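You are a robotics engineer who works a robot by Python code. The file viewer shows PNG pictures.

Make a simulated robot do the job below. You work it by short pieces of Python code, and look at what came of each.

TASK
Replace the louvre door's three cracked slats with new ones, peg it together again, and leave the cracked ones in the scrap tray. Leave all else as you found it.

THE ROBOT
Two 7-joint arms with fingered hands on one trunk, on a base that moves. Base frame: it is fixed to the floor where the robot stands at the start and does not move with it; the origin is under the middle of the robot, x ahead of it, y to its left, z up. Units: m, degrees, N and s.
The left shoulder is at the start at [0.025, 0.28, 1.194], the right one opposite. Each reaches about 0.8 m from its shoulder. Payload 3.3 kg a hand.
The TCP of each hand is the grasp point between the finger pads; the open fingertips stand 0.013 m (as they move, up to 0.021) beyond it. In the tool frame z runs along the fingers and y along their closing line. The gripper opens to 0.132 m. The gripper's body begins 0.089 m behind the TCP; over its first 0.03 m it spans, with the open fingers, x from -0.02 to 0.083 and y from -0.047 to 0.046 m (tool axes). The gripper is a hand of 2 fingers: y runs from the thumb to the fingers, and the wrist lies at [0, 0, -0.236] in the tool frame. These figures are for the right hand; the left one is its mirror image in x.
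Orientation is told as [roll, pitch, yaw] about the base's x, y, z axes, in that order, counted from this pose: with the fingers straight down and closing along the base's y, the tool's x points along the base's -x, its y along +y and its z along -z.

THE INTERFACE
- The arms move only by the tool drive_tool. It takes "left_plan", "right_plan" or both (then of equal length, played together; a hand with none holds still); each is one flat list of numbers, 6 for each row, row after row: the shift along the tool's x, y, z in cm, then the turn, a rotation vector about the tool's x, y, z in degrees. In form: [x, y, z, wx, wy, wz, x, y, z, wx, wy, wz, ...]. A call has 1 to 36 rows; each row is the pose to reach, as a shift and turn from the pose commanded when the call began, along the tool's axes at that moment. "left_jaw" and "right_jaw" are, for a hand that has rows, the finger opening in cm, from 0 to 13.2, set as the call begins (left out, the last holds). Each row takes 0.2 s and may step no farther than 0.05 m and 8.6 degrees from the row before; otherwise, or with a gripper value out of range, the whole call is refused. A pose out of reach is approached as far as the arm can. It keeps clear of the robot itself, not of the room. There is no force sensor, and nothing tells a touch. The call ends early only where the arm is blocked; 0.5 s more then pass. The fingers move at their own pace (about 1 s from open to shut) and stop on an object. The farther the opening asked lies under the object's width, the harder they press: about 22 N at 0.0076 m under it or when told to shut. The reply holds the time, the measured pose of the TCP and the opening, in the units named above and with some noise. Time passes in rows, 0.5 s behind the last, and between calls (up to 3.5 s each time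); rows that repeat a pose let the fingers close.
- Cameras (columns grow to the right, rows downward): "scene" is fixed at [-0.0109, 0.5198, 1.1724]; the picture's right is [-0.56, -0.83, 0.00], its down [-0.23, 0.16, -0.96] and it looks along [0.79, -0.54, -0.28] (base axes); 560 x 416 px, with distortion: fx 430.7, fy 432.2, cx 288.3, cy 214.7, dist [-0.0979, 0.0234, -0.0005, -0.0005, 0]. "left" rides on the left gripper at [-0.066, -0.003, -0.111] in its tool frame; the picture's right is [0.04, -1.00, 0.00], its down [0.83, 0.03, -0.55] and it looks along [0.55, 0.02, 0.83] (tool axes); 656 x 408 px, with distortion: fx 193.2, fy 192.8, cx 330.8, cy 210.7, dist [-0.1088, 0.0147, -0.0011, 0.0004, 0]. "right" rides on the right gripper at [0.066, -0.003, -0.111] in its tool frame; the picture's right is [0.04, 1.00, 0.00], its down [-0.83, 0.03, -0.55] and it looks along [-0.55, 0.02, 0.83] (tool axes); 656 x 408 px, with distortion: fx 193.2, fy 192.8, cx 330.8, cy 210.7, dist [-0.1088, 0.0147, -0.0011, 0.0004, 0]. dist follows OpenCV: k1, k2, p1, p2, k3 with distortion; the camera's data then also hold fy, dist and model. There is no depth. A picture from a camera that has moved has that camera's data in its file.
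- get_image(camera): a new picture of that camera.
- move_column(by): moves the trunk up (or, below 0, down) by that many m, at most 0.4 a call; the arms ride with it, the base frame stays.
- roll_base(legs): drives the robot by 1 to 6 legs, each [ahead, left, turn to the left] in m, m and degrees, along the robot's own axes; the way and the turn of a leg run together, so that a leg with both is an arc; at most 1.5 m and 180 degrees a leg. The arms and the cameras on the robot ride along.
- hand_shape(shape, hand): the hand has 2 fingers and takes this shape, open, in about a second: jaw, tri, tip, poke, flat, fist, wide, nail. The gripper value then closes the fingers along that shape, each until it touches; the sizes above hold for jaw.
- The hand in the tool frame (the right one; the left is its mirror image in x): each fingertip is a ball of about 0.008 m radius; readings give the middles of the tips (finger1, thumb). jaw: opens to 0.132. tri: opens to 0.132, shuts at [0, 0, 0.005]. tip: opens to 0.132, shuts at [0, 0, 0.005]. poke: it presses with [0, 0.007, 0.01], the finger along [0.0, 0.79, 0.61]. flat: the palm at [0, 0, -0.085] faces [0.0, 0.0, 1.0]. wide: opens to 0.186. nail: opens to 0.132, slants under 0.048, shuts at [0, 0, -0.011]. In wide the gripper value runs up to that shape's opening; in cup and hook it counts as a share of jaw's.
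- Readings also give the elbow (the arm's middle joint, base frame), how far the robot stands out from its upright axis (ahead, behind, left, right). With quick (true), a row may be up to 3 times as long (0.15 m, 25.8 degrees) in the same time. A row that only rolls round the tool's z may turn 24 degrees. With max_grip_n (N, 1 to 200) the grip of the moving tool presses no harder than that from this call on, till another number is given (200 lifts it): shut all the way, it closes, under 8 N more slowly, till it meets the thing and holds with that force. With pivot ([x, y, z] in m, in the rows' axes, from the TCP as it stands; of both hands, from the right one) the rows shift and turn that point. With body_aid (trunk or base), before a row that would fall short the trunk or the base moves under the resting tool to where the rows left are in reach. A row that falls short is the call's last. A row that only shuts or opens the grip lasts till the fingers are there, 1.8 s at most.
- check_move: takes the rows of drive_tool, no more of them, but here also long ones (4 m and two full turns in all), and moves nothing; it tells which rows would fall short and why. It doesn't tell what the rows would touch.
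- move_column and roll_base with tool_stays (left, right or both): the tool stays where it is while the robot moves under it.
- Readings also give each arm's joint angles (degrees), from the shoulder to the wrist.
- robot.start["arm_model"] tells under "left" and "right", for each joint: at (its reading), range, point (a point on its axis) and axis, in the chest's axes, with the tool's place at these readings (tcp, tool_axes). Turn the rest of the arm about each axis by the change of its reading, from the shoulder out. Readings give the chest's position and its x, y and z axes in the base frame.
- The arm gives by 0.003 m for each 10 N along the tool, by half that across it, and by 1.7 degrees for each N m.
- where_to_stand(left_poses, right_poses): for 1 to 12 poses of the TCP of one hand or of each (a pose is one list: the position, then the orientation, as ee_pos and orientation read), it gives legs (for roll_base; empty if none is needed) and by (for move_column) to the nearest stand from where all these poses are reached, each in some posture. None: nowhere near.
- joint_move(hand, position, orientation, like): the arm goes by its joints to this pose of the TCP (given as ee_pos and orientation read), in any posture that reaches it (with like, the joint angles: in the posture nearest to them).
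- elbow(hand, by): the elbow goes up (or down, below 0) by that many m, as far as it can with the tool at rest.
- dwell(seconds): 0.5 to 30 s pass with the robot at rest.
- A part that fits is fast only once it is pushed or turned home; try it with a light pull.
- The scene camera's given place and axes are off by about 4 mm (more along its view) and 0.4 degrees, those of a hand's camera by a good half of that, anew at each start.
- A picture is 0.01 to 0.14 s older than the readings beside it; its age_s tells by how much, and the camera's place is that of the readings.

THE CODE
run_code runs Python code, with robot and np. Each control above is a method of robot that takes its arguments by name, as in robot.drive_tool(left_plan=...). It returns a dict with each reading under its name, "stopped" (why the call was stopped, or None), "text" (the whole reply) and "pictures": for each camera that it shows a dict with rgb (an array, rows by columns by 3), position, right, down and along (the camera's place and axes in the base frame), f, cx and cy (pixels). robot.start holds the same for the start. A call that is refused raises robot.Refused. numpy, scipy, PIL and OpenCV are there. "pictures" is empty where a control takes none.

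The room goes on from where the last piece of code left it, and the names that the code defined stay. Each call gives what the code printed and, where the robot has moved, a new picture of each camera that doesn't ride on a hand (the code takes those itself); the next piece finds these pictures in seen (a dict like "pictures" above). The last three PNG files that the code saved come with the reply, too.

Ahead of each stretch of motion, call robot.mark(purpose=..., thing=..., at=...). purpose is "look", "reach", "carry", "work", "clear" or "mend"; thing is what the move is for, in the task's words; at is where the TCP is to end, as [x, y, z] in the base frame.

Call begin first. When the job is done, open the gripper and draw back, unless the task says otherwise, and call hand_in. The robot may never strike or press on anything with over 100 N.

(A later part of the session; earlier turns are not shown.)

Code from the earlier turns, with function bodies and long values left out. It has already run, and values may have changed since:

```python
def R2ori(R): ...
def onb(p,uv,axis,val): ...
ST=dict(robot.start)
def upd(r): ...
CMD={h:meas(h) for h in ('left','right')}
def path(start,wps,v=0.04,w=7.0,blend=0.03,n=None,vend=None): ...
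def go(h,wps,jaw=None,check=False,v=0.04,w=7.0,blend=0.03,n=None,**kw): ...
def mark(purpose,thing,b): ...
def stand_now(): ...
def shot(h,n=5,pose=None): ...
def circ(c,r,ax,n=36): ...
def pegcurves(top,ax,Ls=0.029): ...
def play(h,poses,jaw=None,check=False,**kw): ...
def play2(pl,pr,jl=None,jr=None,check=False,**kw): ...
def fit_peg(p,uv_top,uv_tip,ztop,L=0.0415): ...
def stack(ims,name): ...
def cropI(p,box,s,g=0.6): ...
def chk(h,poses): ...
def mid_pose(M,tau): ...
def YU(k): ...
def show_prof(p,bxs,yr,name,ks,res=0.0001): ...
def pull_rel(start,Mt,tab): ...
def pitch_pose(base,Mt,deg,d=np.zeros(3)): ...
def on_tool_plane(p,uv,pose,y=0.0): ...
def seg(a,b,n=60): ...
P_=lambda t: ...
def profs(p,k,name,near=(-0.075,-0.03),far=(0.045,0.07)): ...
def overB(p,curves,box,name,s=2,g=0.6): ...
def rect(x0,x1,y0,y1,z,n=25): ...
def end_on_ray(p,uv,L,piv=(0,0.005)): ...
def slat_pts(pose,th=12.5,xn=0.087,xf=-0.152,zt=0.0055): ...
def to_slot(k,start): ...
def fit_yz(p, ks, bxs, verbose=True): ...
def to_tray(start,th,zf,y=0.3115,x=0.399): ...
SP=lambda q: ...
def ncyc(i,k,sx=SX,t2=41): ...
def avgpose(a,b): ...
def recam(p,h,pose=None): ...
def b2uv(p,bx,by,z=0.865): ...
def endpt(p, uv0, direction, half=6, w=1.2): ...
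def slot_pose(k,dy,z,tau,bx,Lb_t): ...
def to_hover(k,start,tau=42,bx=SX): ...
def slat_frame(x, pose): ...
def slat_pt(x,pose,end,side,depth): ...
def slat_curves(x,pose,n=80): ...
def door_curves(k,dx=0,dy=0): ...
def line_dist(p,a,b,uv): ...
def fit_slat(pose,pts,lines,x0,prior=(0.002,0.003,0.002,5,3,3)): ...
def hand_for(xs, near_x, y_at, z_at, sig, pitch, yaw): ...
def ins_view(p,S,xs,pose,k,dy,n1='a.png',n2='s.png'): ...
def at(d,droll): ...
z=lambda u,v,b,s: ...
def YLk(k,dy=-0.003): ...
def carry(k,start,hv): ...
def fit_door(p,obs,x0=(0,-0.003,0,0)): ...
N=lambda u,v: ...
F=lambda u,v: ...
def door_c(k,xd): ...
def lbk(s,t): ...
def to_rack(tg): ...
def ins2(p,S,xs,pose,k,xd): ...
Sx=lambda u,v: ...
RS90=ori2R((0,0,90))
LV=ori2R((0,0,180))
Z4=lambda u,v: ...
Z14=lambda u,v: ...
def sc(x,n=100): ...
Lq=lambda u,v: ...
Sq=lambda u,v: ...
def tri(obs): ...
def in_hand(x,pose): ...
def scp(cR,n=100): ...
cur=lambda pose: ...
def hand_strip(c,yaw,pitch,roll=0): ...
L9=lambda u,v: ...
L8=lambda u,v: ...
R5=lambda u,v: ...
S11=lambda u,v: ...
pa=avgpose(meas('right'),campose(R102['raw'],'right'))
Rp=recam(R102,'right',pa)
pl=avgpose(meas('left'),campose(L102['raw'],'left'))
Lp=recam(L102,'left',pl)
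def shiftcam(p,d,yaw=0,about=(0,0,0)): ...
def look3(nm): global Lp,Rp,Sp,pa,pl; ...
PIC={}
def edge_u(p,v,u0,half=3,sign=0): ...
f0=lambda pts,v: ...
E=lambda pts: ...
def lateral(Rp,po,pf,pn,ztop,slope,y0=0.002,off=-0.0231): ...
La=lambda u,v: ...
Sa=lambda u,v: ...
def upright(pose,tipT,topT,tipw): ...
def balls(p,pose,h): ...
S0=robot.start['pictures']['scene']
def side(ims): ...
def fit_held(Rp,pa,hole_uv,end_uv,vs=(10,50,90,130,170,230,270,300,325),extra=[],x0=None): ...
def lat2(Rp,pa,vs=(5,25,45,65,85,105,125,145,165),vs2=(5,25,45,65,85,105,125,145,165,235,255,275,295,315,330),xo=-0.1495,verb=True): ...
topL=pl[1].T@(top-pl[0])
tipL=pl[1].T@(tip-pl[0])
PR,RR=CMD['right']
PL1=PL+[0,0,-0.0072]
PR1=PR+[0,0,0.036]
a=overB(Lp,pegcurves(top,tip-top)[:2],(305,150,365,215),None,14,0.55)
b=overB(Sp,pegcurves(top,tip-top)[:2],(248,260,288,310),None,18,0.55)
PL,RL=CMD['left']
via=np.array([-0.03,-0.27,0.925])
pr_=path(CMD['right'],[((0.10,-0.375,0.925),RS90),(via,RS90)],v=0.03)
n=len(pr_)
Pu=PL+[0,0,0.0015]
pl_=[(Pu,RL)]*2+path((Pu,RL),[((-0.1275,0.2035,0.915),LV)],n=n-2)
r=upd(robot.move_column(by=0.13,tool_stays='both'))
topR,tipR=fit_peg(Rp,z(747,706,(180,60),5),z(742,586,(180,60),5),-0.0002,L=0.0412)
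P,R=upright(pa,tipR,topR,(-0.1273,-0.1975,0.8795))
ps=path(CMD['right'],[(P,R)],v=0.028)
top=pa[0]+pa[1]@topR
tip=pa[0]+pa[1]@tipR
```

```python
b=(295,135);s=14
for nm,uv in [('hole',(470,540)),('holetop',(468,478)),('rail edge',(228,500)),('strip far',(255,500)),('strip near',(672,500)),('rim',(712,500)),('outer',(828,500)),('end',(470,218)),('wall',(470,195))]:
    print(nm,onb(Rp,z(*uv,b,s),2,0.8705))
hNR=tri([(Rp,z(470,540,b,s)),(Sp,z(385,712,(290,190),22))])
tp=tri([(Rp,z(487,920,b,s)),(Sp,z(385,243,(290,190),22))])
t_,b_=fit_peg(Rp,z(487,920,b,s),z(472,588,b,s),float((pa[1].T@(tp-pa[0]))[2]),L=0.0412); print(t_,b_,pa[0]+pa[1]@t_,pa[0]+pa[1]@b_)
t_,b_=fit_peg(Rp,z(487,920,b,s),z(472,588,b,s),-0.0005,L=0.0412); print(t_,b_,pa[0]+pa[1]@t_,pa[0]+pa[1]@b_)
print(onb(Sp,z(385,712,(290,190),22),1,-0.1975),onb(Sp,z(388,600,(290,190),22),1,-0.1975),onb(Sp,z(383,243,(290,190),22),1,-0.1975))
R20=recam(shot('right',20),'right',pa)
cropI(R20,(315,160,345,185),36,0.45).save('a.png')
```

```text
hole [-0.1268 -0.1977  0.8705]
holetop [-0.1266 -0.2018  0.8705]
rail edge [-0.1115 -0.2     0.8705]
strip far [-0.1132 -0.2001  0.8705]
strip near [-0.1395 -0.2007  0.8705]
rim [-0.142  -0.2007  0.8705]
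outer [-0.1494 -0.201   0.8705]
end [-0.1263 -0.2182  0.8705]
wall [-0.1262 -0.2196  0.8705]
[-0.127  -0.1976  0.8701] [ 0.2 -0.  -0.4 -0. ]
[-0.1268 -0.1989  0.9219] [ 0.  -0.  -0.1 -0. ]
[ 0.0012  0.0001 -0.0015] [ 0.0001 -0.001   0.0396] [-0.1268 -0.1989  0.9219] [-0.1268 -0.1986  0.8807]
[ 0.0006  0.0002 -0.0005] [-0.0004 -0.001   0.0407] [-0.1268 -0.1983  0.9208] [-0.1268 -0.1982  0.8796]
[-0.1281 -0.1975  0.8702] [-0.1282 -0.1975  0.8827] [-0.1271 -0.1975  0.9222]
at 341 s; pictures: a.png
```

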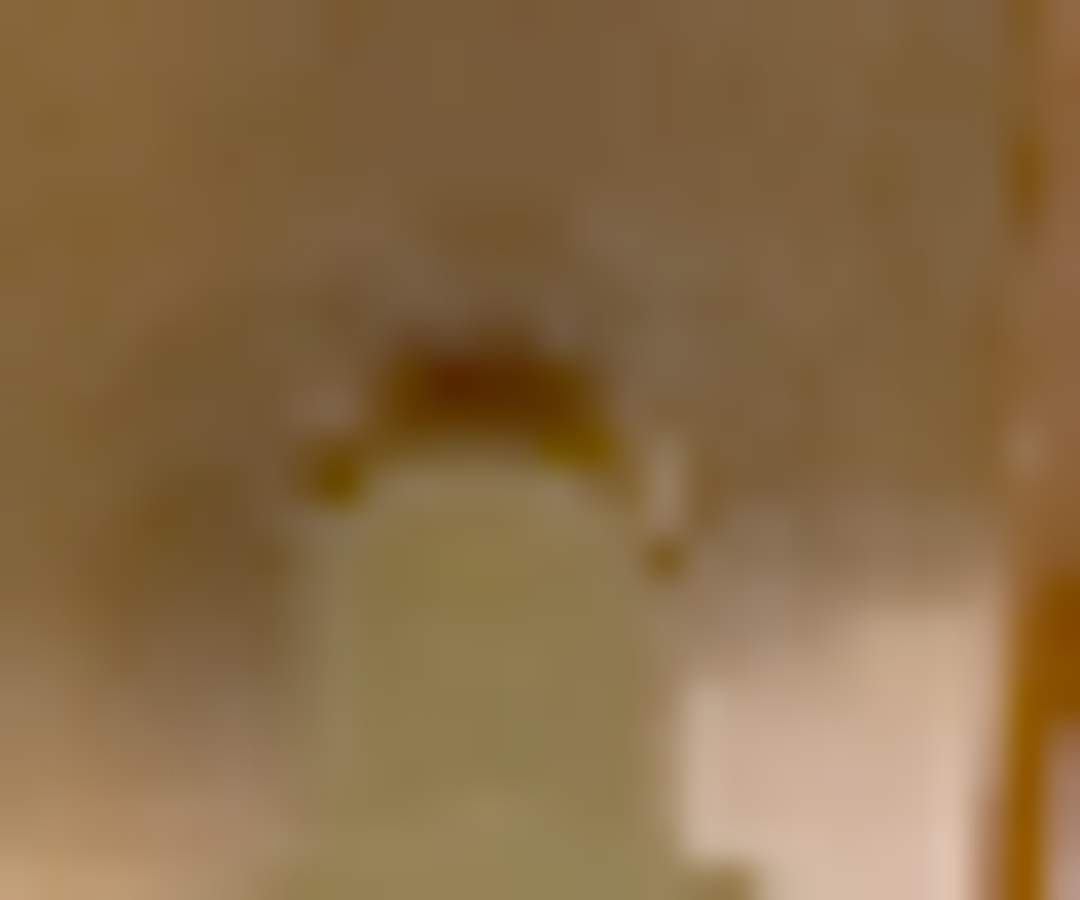

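```python
CMD['right']=(pa[0].copy(),pa[1].copy())
topR=np.array([0.0009,0.0001,-0.001]); tipR=np.array([-0.0002,-0.001,0.0402])
P0,R0=CMD['right']; P1=P0+[0,0.0009,-0.0075]
mark('carry','near right peg',P1)
go('right',[(P1,R0)],n=3)
look3(143)
top=pa[0]+pa[1]@topR; tip=pa[0]+pa[1]@tipR; print(top,tip)
hNR=np.array([-0.1266,-0.1974,0.8705])
R20=recam(shot('right',12),'right',pa)
a=overB(R20,[circ(hNR,0.0045,np.array([0,0,1.]))],(305,145,355,195),None,18,0.5)
b=overB(Sp,pegcurves(top,tip-top),(295,195,320,230),None,25,0.6)
side([a,b]).save('a.png')
```

```text
t=341.9 right tcp [-0.1266 -0.198   0.912 ] ori [ 1.8  1.2 89.9] err mm [ 0.1 -1.2 -0.8] deg [-0.1  0.2  0.1] grip 0.0146 q [76.9, 30.7, -123.9, 128.7, -64.1, -32.0, 11.7] chest z 1.3752  
R [-0.1265 -0.1975  0.9126] [ 1.7461  1.1814 89.8188] L [-0.1272  0.2021  0.9143]
[-0.1266 -0.1984  0.9136] [-0.1268 -0.1981  0.8724]
at 342 s; pictures: scene, a.png
```

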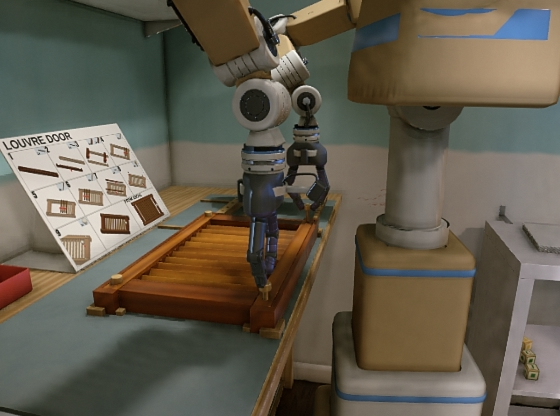

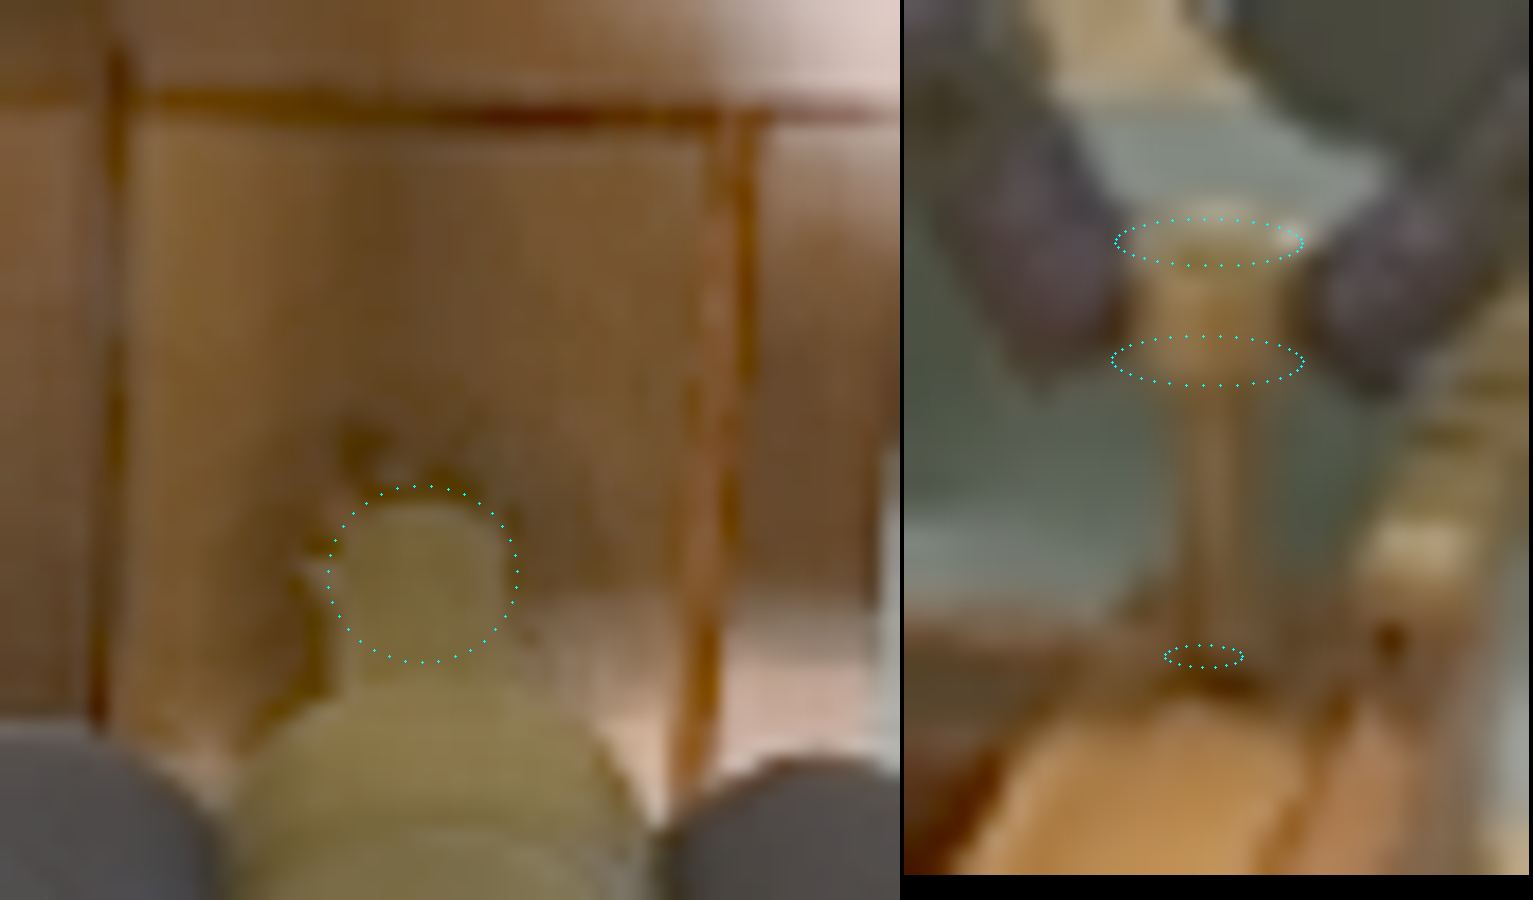

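```python
P0,R0=CMD['right']; Pa=P0+[0,0.0007,-0.001]; P1=P0+[0,0.0007,-0.011]
mark('carry','near right peg',P1)
play('right',[(Pa,R0)]+path((Pa,R0),[(P1,R0)],n=5))
look3(144)
top=pa[0]+pa[1]@topR; tip=pa[0]+pa[1]@tipR; print(top,tip)
a=overB(Rp,pegcurves(top,tip-top)[:2],(300,150,360,220),None,14,0.5)
b=overB(Sp,pegcurves(top,tip-top)[:2],(295,195,320,230),None,25,0.6)
side([a,b]).save('a.png')
```

```text
t=343.4 right tcp [-0.1264 -0.1951  0.9011] ori [ 1.7  1.2 89.9] err mm [ 0.3  1.  -0.7] deg [-0.1  0.1  0.1] grip 0.0143 q [75.1, 30.6, -124.1, 126.3, -62.8, -32.7, 9.3] chest z 1.3752  
R [-0.1269 -0.1955  0.9015] [ 1.6734  1.2157 89.844 ] L [-0.1277  0.2028  0.9152]
[-0.127  -0.1964  0.9025] [-0.1271 -0.1962  0.8613]
at 343 s; pictures: scene, a.png
```

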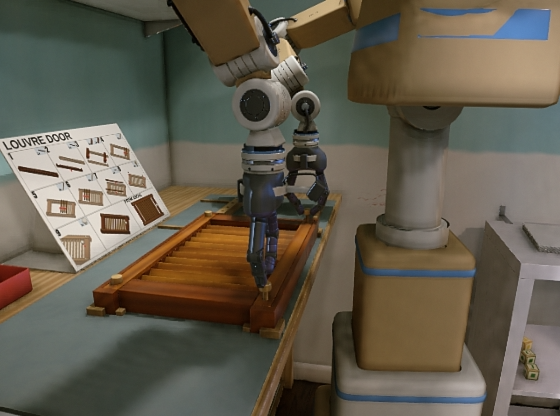

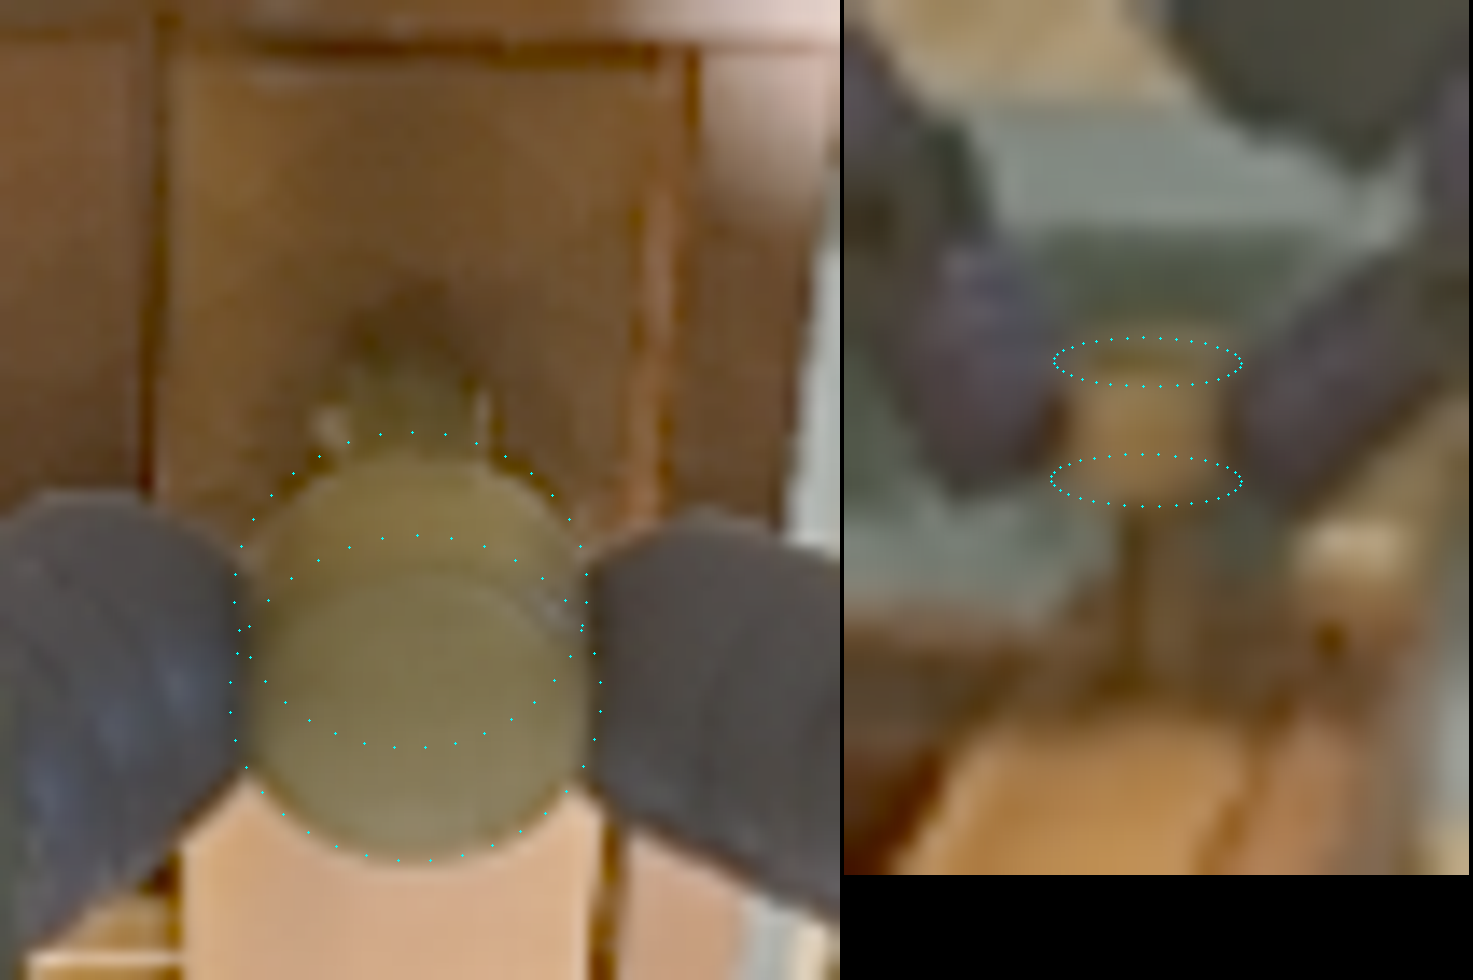

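```python
P0,R0=CMD['right']; P1=P0+[0,-0.0005,-0.007]
mark('carry','near right peg',P1)
play('right',path((P0,R0),[(P1,R0)],n=4))
look3(145)
top=pa[0]+pa[1]@topR; print(top)
Pu=P1+[0,0,0.001]; Ph=np.array([-0.1268,-0.1972,0.9145])
mark('clear','near right peg',Ph)
play('right',[(Pu,R0)]*2+path((Pu,R0),[(Ph,RS90)],v=0.007),jaw=2.6,max_grip_n=200)
look3(146)
side([cropI(Rp,(290,140,370,215),11,0.5),cropI(Lp,(295,140,375,215),11,0.5)]).save('a.png')
side([cropI(Sp,(290,195,325,230),20),cropI(Sp,(248,265,288,305),18)]).save('b.png')
```

```text
t=344.5 right tcp [-0.1255 -0.1964  0.897 ] ori [ 1.8  1.1 89.9] err mm [1.2 0.2 2.2] deg [0.  0.2 0.1] grip 0.0148 q [74.2, 30.7, -124.2, 125.1, -61.9, -33.1, 7.7] chest z 1.3752  
R [-0.1267 -0.1959  0.8965] [ 1.7289  1.1025 89.8401] L [-0.1276  0.2028  0.9151]
[-0.1268 -0.1968  0.8976]
t=346.1 right tcp [-0.1269 -0.198   0.9149] ori [-0.3 -0.2 90.4] err mm [-0.1 -0.8  0.4] deg [ 0.2 -0.3  0.3] grip 0.0269 q [77.0, 31.5, -125.4, 130.6, -62.6, -35.5, 11.1] chest z 1.3755  
R [-0.1267 -0.1977  0.915 ] [-0.2247 -0.1788 90.3605] L [-0.1281  0.202   0.9152]
at 346 s; pictures: scene, a.png, b.png
```

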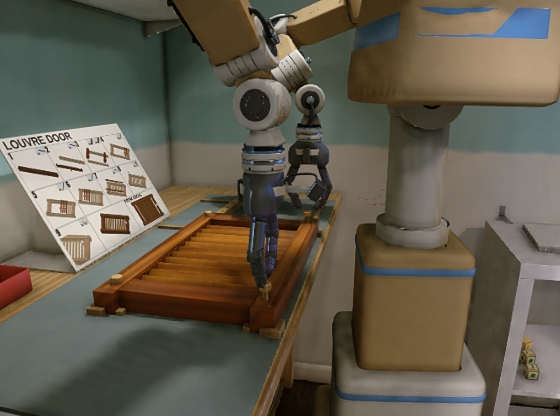

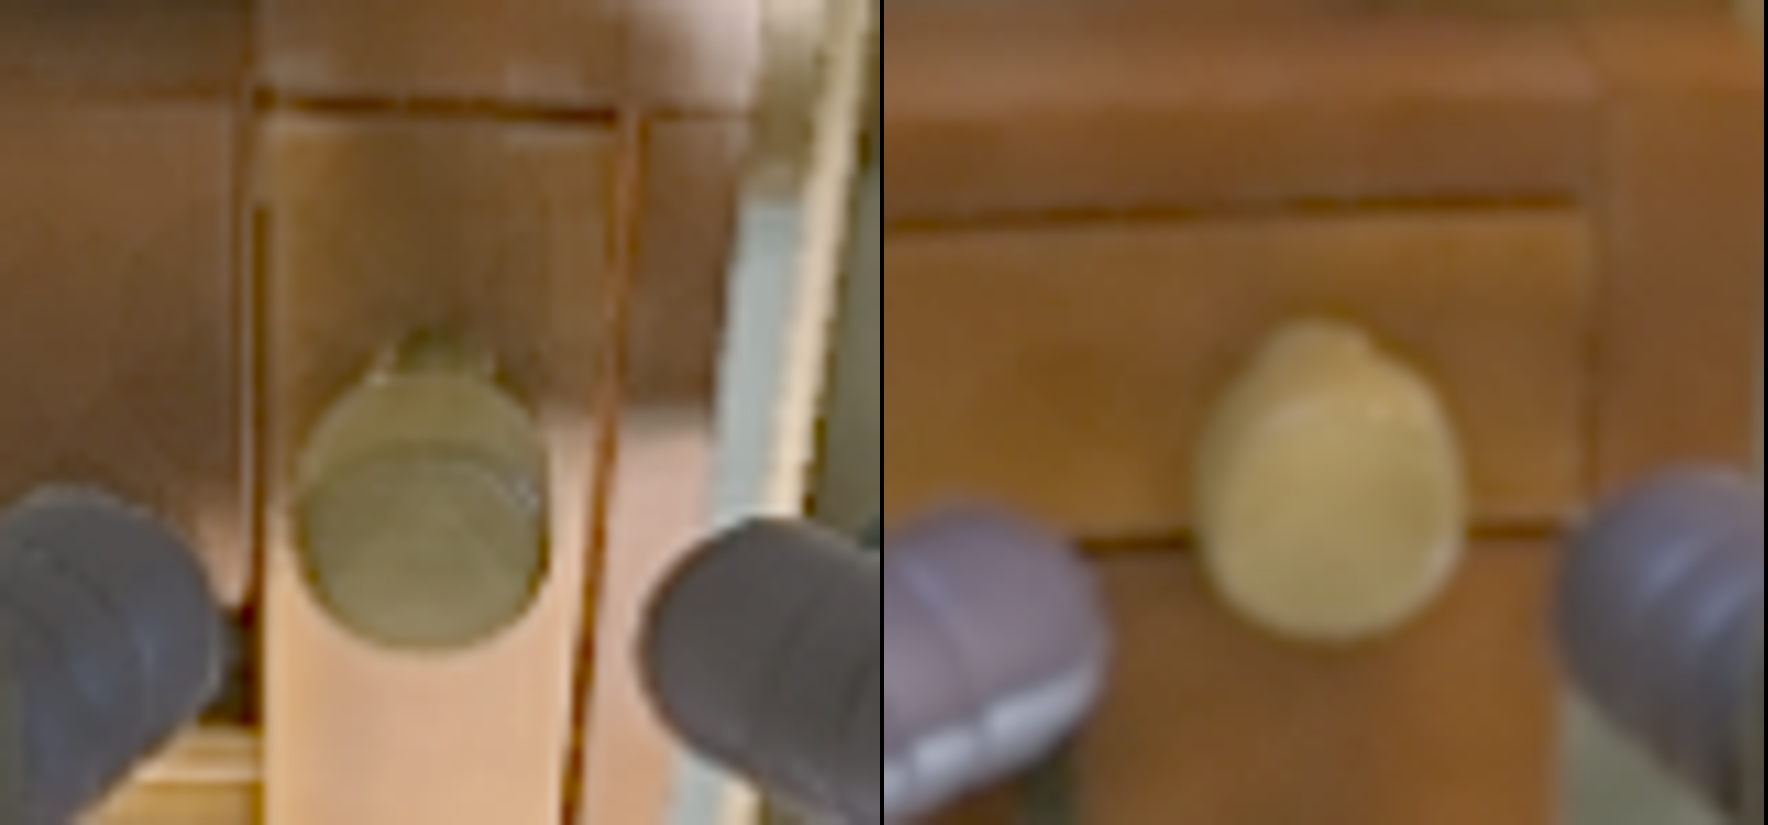

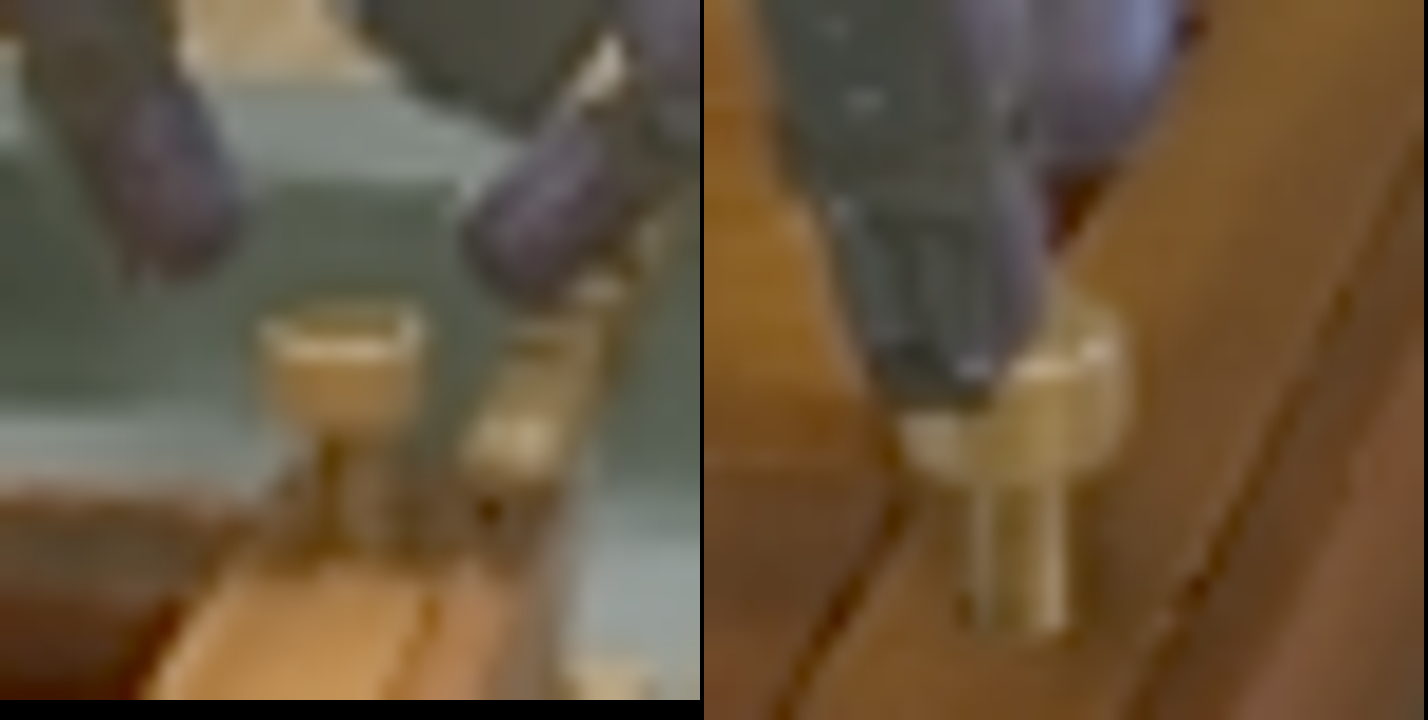

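```python
tNR=tri([(Rp,z(423,545,(290,140),11)),(Sp,z(343,328,(290,195),20))])
tNL=tri([(Lp,z(1331-884,522,(295,140),11)),(Sp,z(1015-704,335,(248,265),18))])
print(pa[0],pl[0])
```

```text
[-0.1258 -0.1971  0.8972] [ 0.1 -0.  -0.4 -0. ]
[-0.1279  0.2033  0.8957] [0.  0.2 0.4 0.2]
[-0.1267 -0.1977  0.915 ] [-0.1281  0.202   0.9152]
at 346 s; pictures: none, as the robot has not moved
```

```python
CMD['right']=(pa[0].copy(),CMD['right'][1]); CMD['left']=(pl[0].copy(),CMD['left'][1])
Rr=CMD['right'][1]; Rl=CMD['left'][1]
aR=np.array([-0.1258,-0.1972,0.9135]); aL=np.array([-0.1277,0.2020,0.913])
bR=np.array([-0.1262,-0.1973,0.894]); bL=np.array([-0.1277,0.2016,0.8935])
mark('work','near pegs',bR)
pr_=path(CMD['right'],[(aR,Rr)],n=2)+path((aR,Rr),[(bR,Rr)],n=9)
pl_=path(CMD['left'],[(aL,Rl)],n=2)+path((aL,Rl),[(bL,Rl)],n=9)
r=play2(pl_,pr_,0,0,max_grip_n=200)
look3(147)
print(ST['left_fingertips'],ST['right_fingertips'])
side([cropI(Rp,(290,140,370,215),11,0.5),cropI(Lp,(295,140,375,215),11,0.5)]).save('a.png')
side([cropI(Sp,(290,195,325,230),20),cropI(Sp,(248,265,288,305),18)]).save('b.png')
```

```text
t=348.7 left tcp [-0.1262  0.2024  0.8968] ori [   0.3    0.  -179.8] err mm [1.5 0.8 3.3] deg [-0.2 -0.1 -0. ] grip 0.0035 q [80.6, 11.2, -126.2, 111.1, -56.4, -21.8, 88.9] chest z 1.3748  
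t=348.7 right tcp [-0.128  -0.1949  0.9001] ori [ 0.1 -0.1 90.4] err mm [-1.8  2.4  6.1] deg [0.1 0.1 0.5] grip 0.0026 q [74.4, 31.8, -125.3, 126.8, -60.1, -36.0, 6.6] chest z 1.3748  
R [-0.1291 -0.1958  0.8996] [ 0.0997 -0.148  90.4568] L [-0.126   0.202   0.8974]
[[0.0, 0.0108, 0.0052], [0.0003, -0.0082, 0.0042]] [[0.0004, 0.0071, 0.0042], [0.0001, -0.0096, 0.0043]]
at 349 s; pictures: scene, a.png, b.png
```

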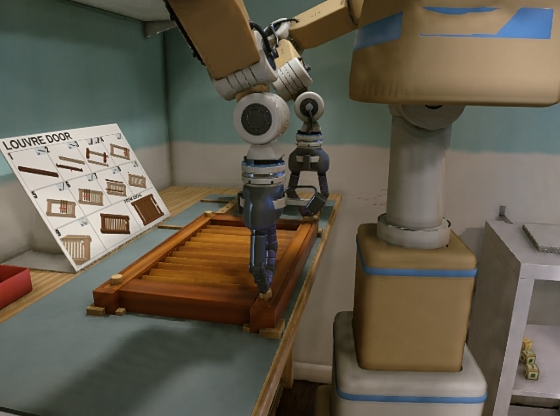

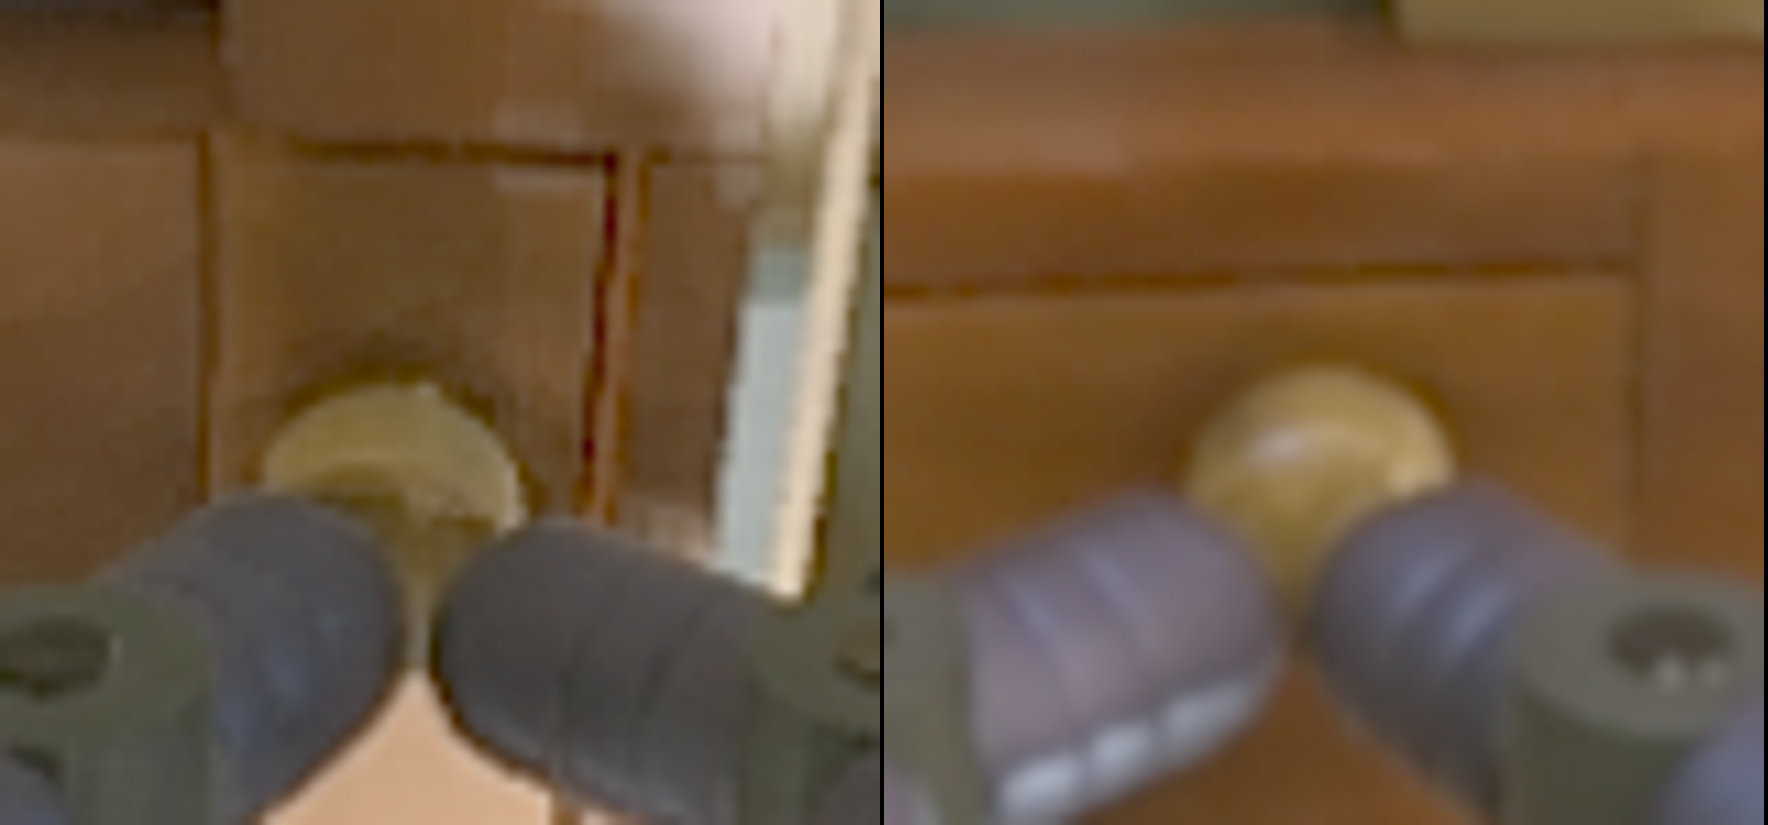

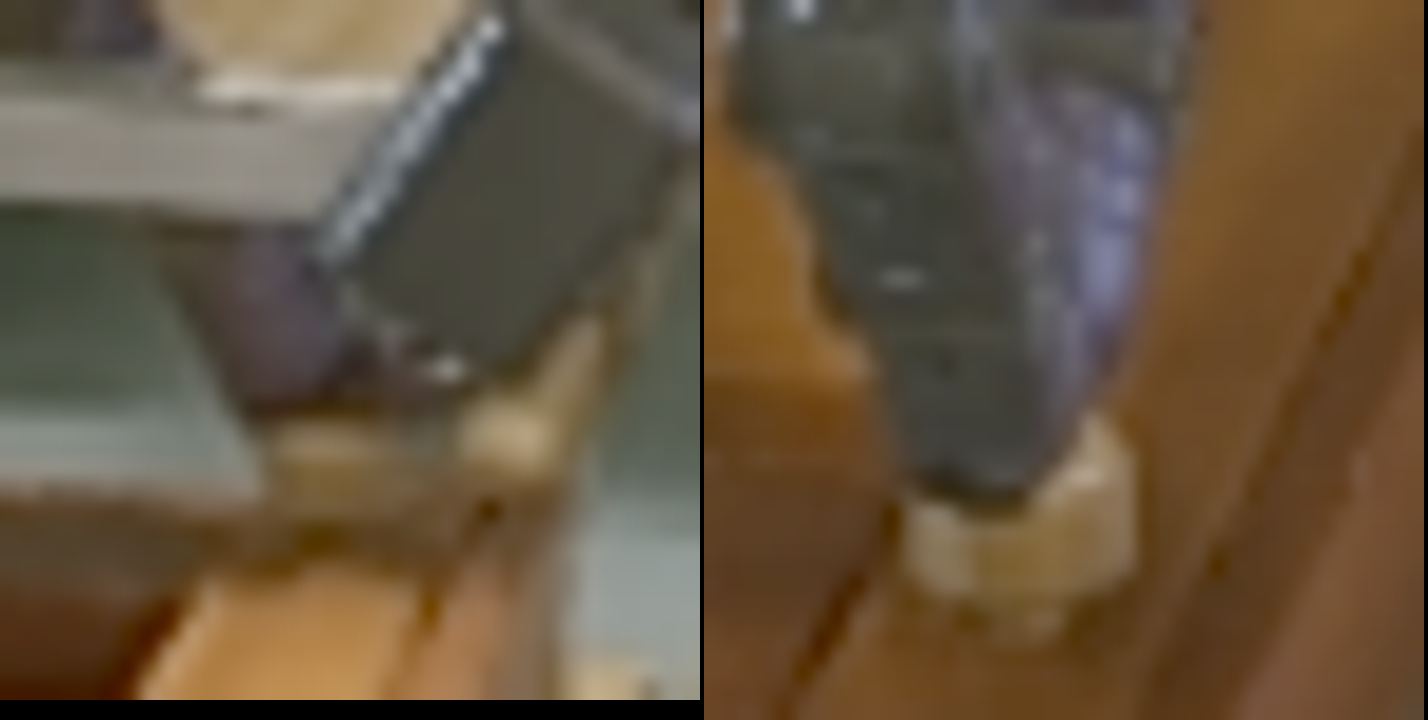

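```python
cR=CMD['right'][0]+[0.0008,-0.0008,-0.009]; cL=CMD['left'][0]+[-0.0005,0,-0.0085]
mark('work','near pegs',cR)
r=play2(path(CMD['left'],[(cL,Rl)],n=5),path(CMD['right'],[(cR,Rr)],n=5))
look3(148)
print(ST['left_fingertips'],ST['right_fingertips'])
side([cropI(Rp,(290,140,370,215),11,0.5),cropI(Lp,(295,140,375,215),11,0.5)]).save('a.png')
stack([side([cropI(p_,(290,200,325,230),20),cropI(p_,(248,275,288,305),20)]) for p_ in (S0,Sp)],'b.png')
```

```text
t=349.7 left tcp [-0.1257  0.2024  0.8942] ori [   0.1    0.1 -179.8] err mm [2.5 0.8 9.2] deg [-0.  -0.2 -0. ] grip 0.0041 q [80.0, 11.2, -126.4, 110.2, -56.1, -22.0, 88.0] chest z 1.3764  
t=349.7 right tcp [-0.1279 -0.1955  0.8947] ori [ 0.1 -0.1 90.6] err mm [-2.5  2.6  9.7] deg [0.1 0.1 0.6] grip 0.0031 q [73.4, 32.2, -125.4, 125.4, -59.0, -36.1, 4.5] chest z 1.3764  
R [-0.1284 -0.1961  0.8946] [ 0.133  -0.1394 90.531 ] L [-0.1266  0.2015  0.894 ]
[[0.0, 0.0108, 0.0052], [0.0003, -0.0082, 0.0042]] [[-0.0006, 0.0078, 0.0041], [0.0001, -0.0096, 0.0043]]
at 350 s; pictures: scene, a.png, b.png
```

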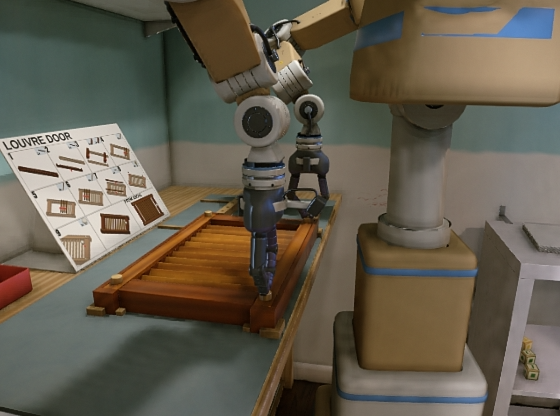

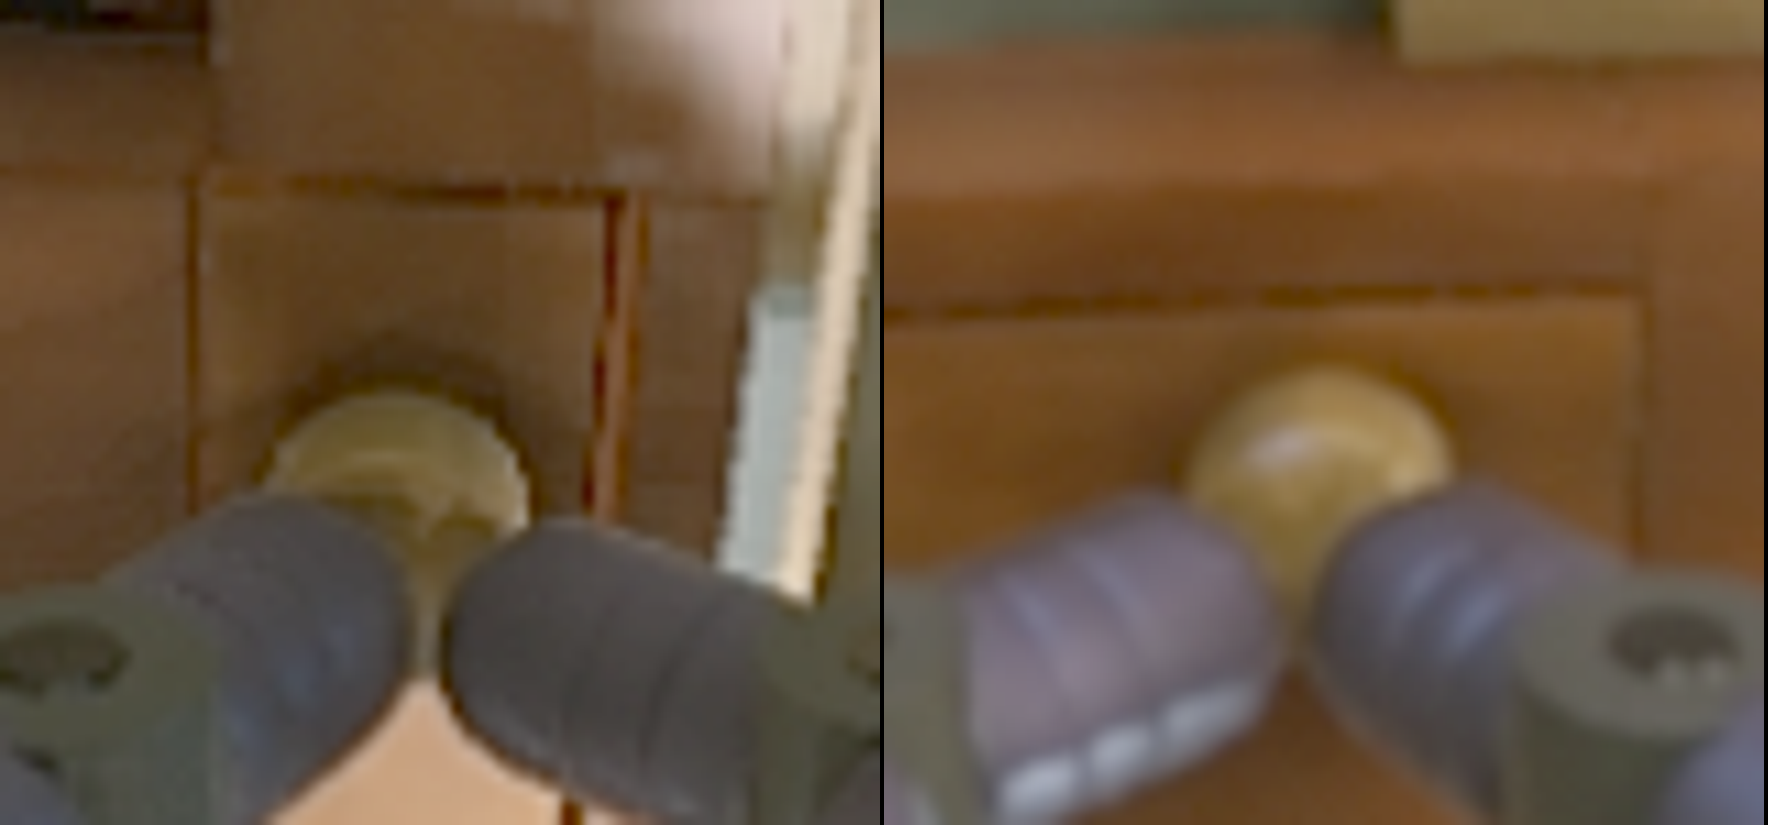

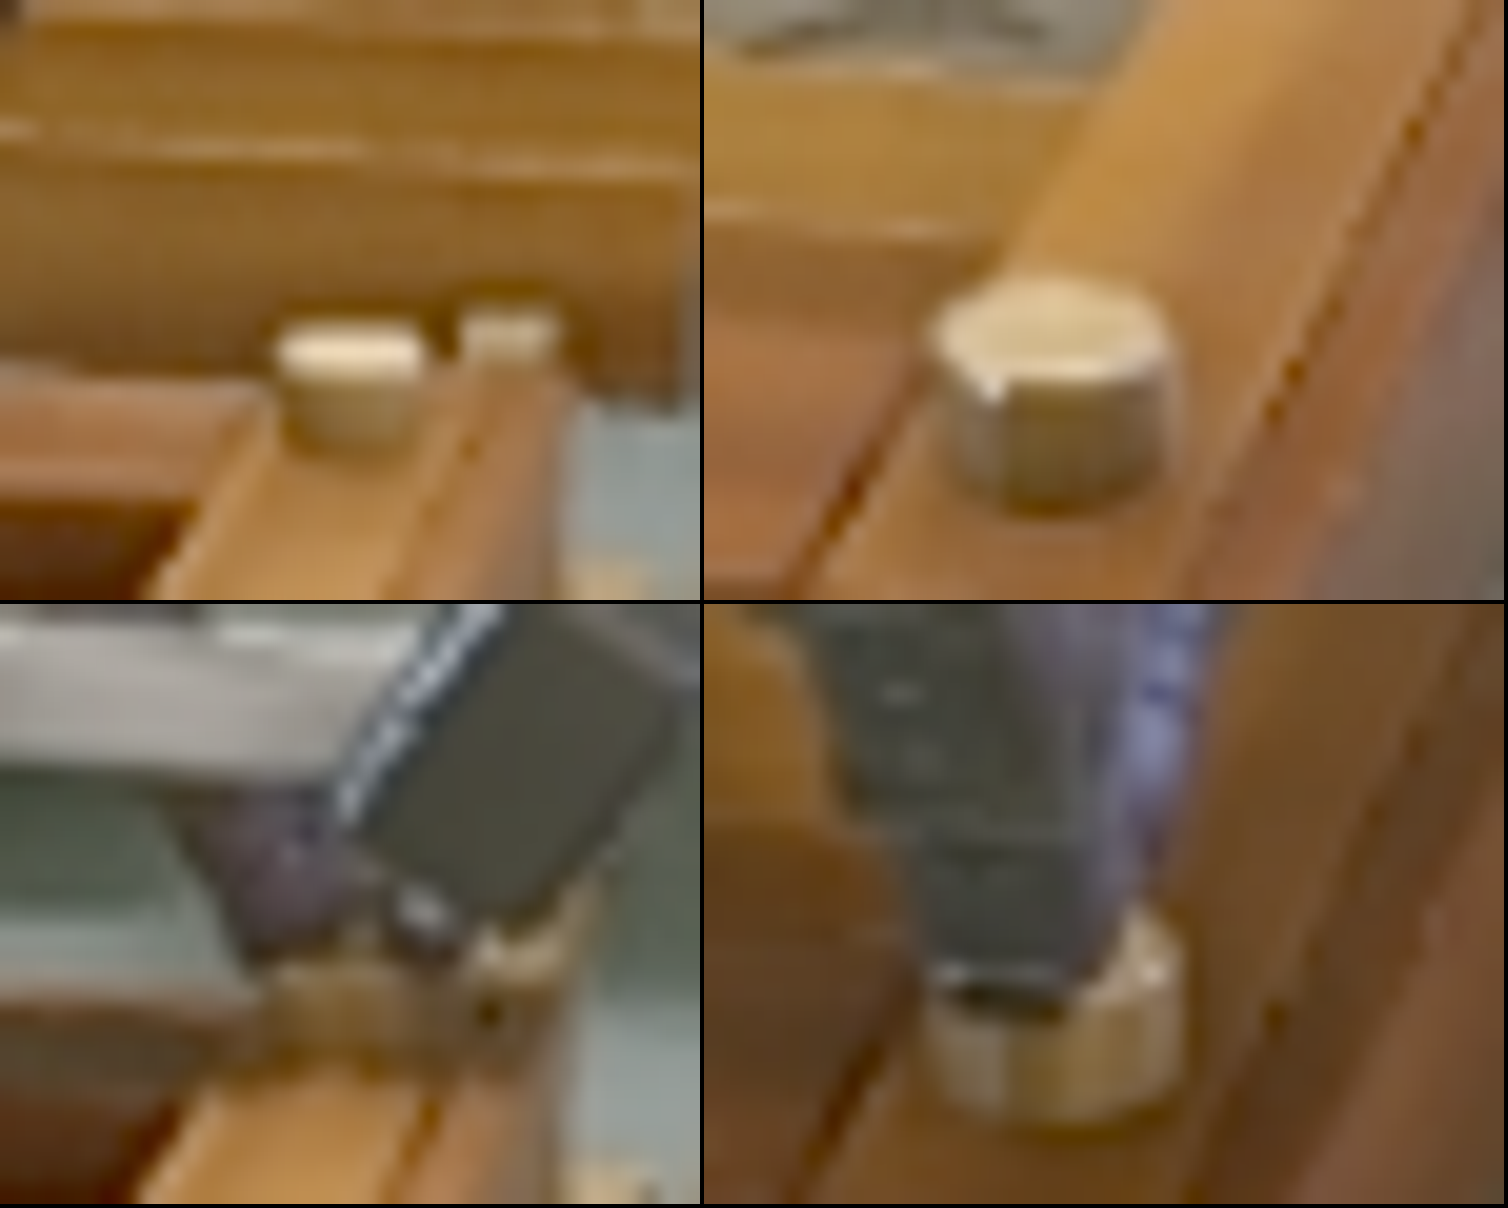

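```python
dR=np.array([-0.1264,-0.1972,0.900]); dL=np.array([-0.1275,0.2024,0.900])
mark('clear','near pegs',dR)
r=play2(path(CMD['left'],[(dL,Rl)],n=4),path(CMD['right'],[(dR,Rr)],n=4))
look3(149)
CMD['right']=(pa[0].copy(),CMD['right'][1]); CMD['left']=(pl[0].copy(),CMD['left'][1])
gR=np.array([-0.1264,-0.1972,0.8843]); gL=np.array([-0.1275,0.2026,0.8843])
mark('reach','near pegs',gR)
r=play2([CMD['left']]*2+path(CMD['left'],[(gL,Rl)],v=0.006,n=4),[CMD['right']]*2+path(CMD['right'],[(gR,Rr)],v=0.006,n=4),2.8,2.8)
look3(150)
side([cropI(Rp,(290,150,370,225),11,0.5),cropI(Lp,(295,150,375,225),11,0.5)]).save('a.png')
stack([side([cropI(p_,(290,200,325,230),16),cropI(p_,(248,275,288,305),16)]) for p_ in (S0,PIC[149][2],Sp)],'b.png')
```

```text
t=351.2 left tcp [-0.1261  0.2022  0.8977] ori [   0.1   -0.1 -179.8] err mm [ 1.4 -0.2 -2.3] deg [-0.  -0.   0.1] grip 0.0035 q [80.7, 11.5, -125.9, 111.9, -57.1, -22.1, 89.5] chest z 1.3753  
t=351.2 right tcp [-0.1262 -0.1981  0.8972] ori [ 0.1 -0.1 90.4] err mm [ 0.2 -0.9 -2.8] deg [0.1 0.1 0.4] grip 0.0015 q [74.0, 32.0, -125.2, 126.9, -60.3, -36.4, 6.6] chest z 1.3753  
R [-0.1272 -0.1979  0.8976] [ 0.1661 -0.1204 90.3309] L [-0.1261  0.2019  0.898 ]
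t=354.0 left tcp [-0.127   0.2035  0.8859] ori [   0.    -0.1 -179.8] err mm [0.5 0.9 1.6] deg [ 0.1 -0.   0.1] grip 0.0278 q [78.7, 11.5, -126.7, 109.9, -55.9, -23.1, 87.5] chest z 1.3754  
t=354.0 right tcp [-0.1256 -0.1951  0.8853] ori [-0.3 -0.1 90.4] err mm [0.8 2.1 1. ] deg [ 0.1 -0.3  0.3] grip 0.0287 q [72.1, 31.8, -125.3, 124.2, -58.5, -37.3, 3.9] chest z 1.3754  
R [-0.1255 -0.1955  0.8855] [-0.2905 -0.1218 90.3497] L [-0.1275  0.2027  0.8864]
at 354 s; pictures: scene, a.png, b.png
```

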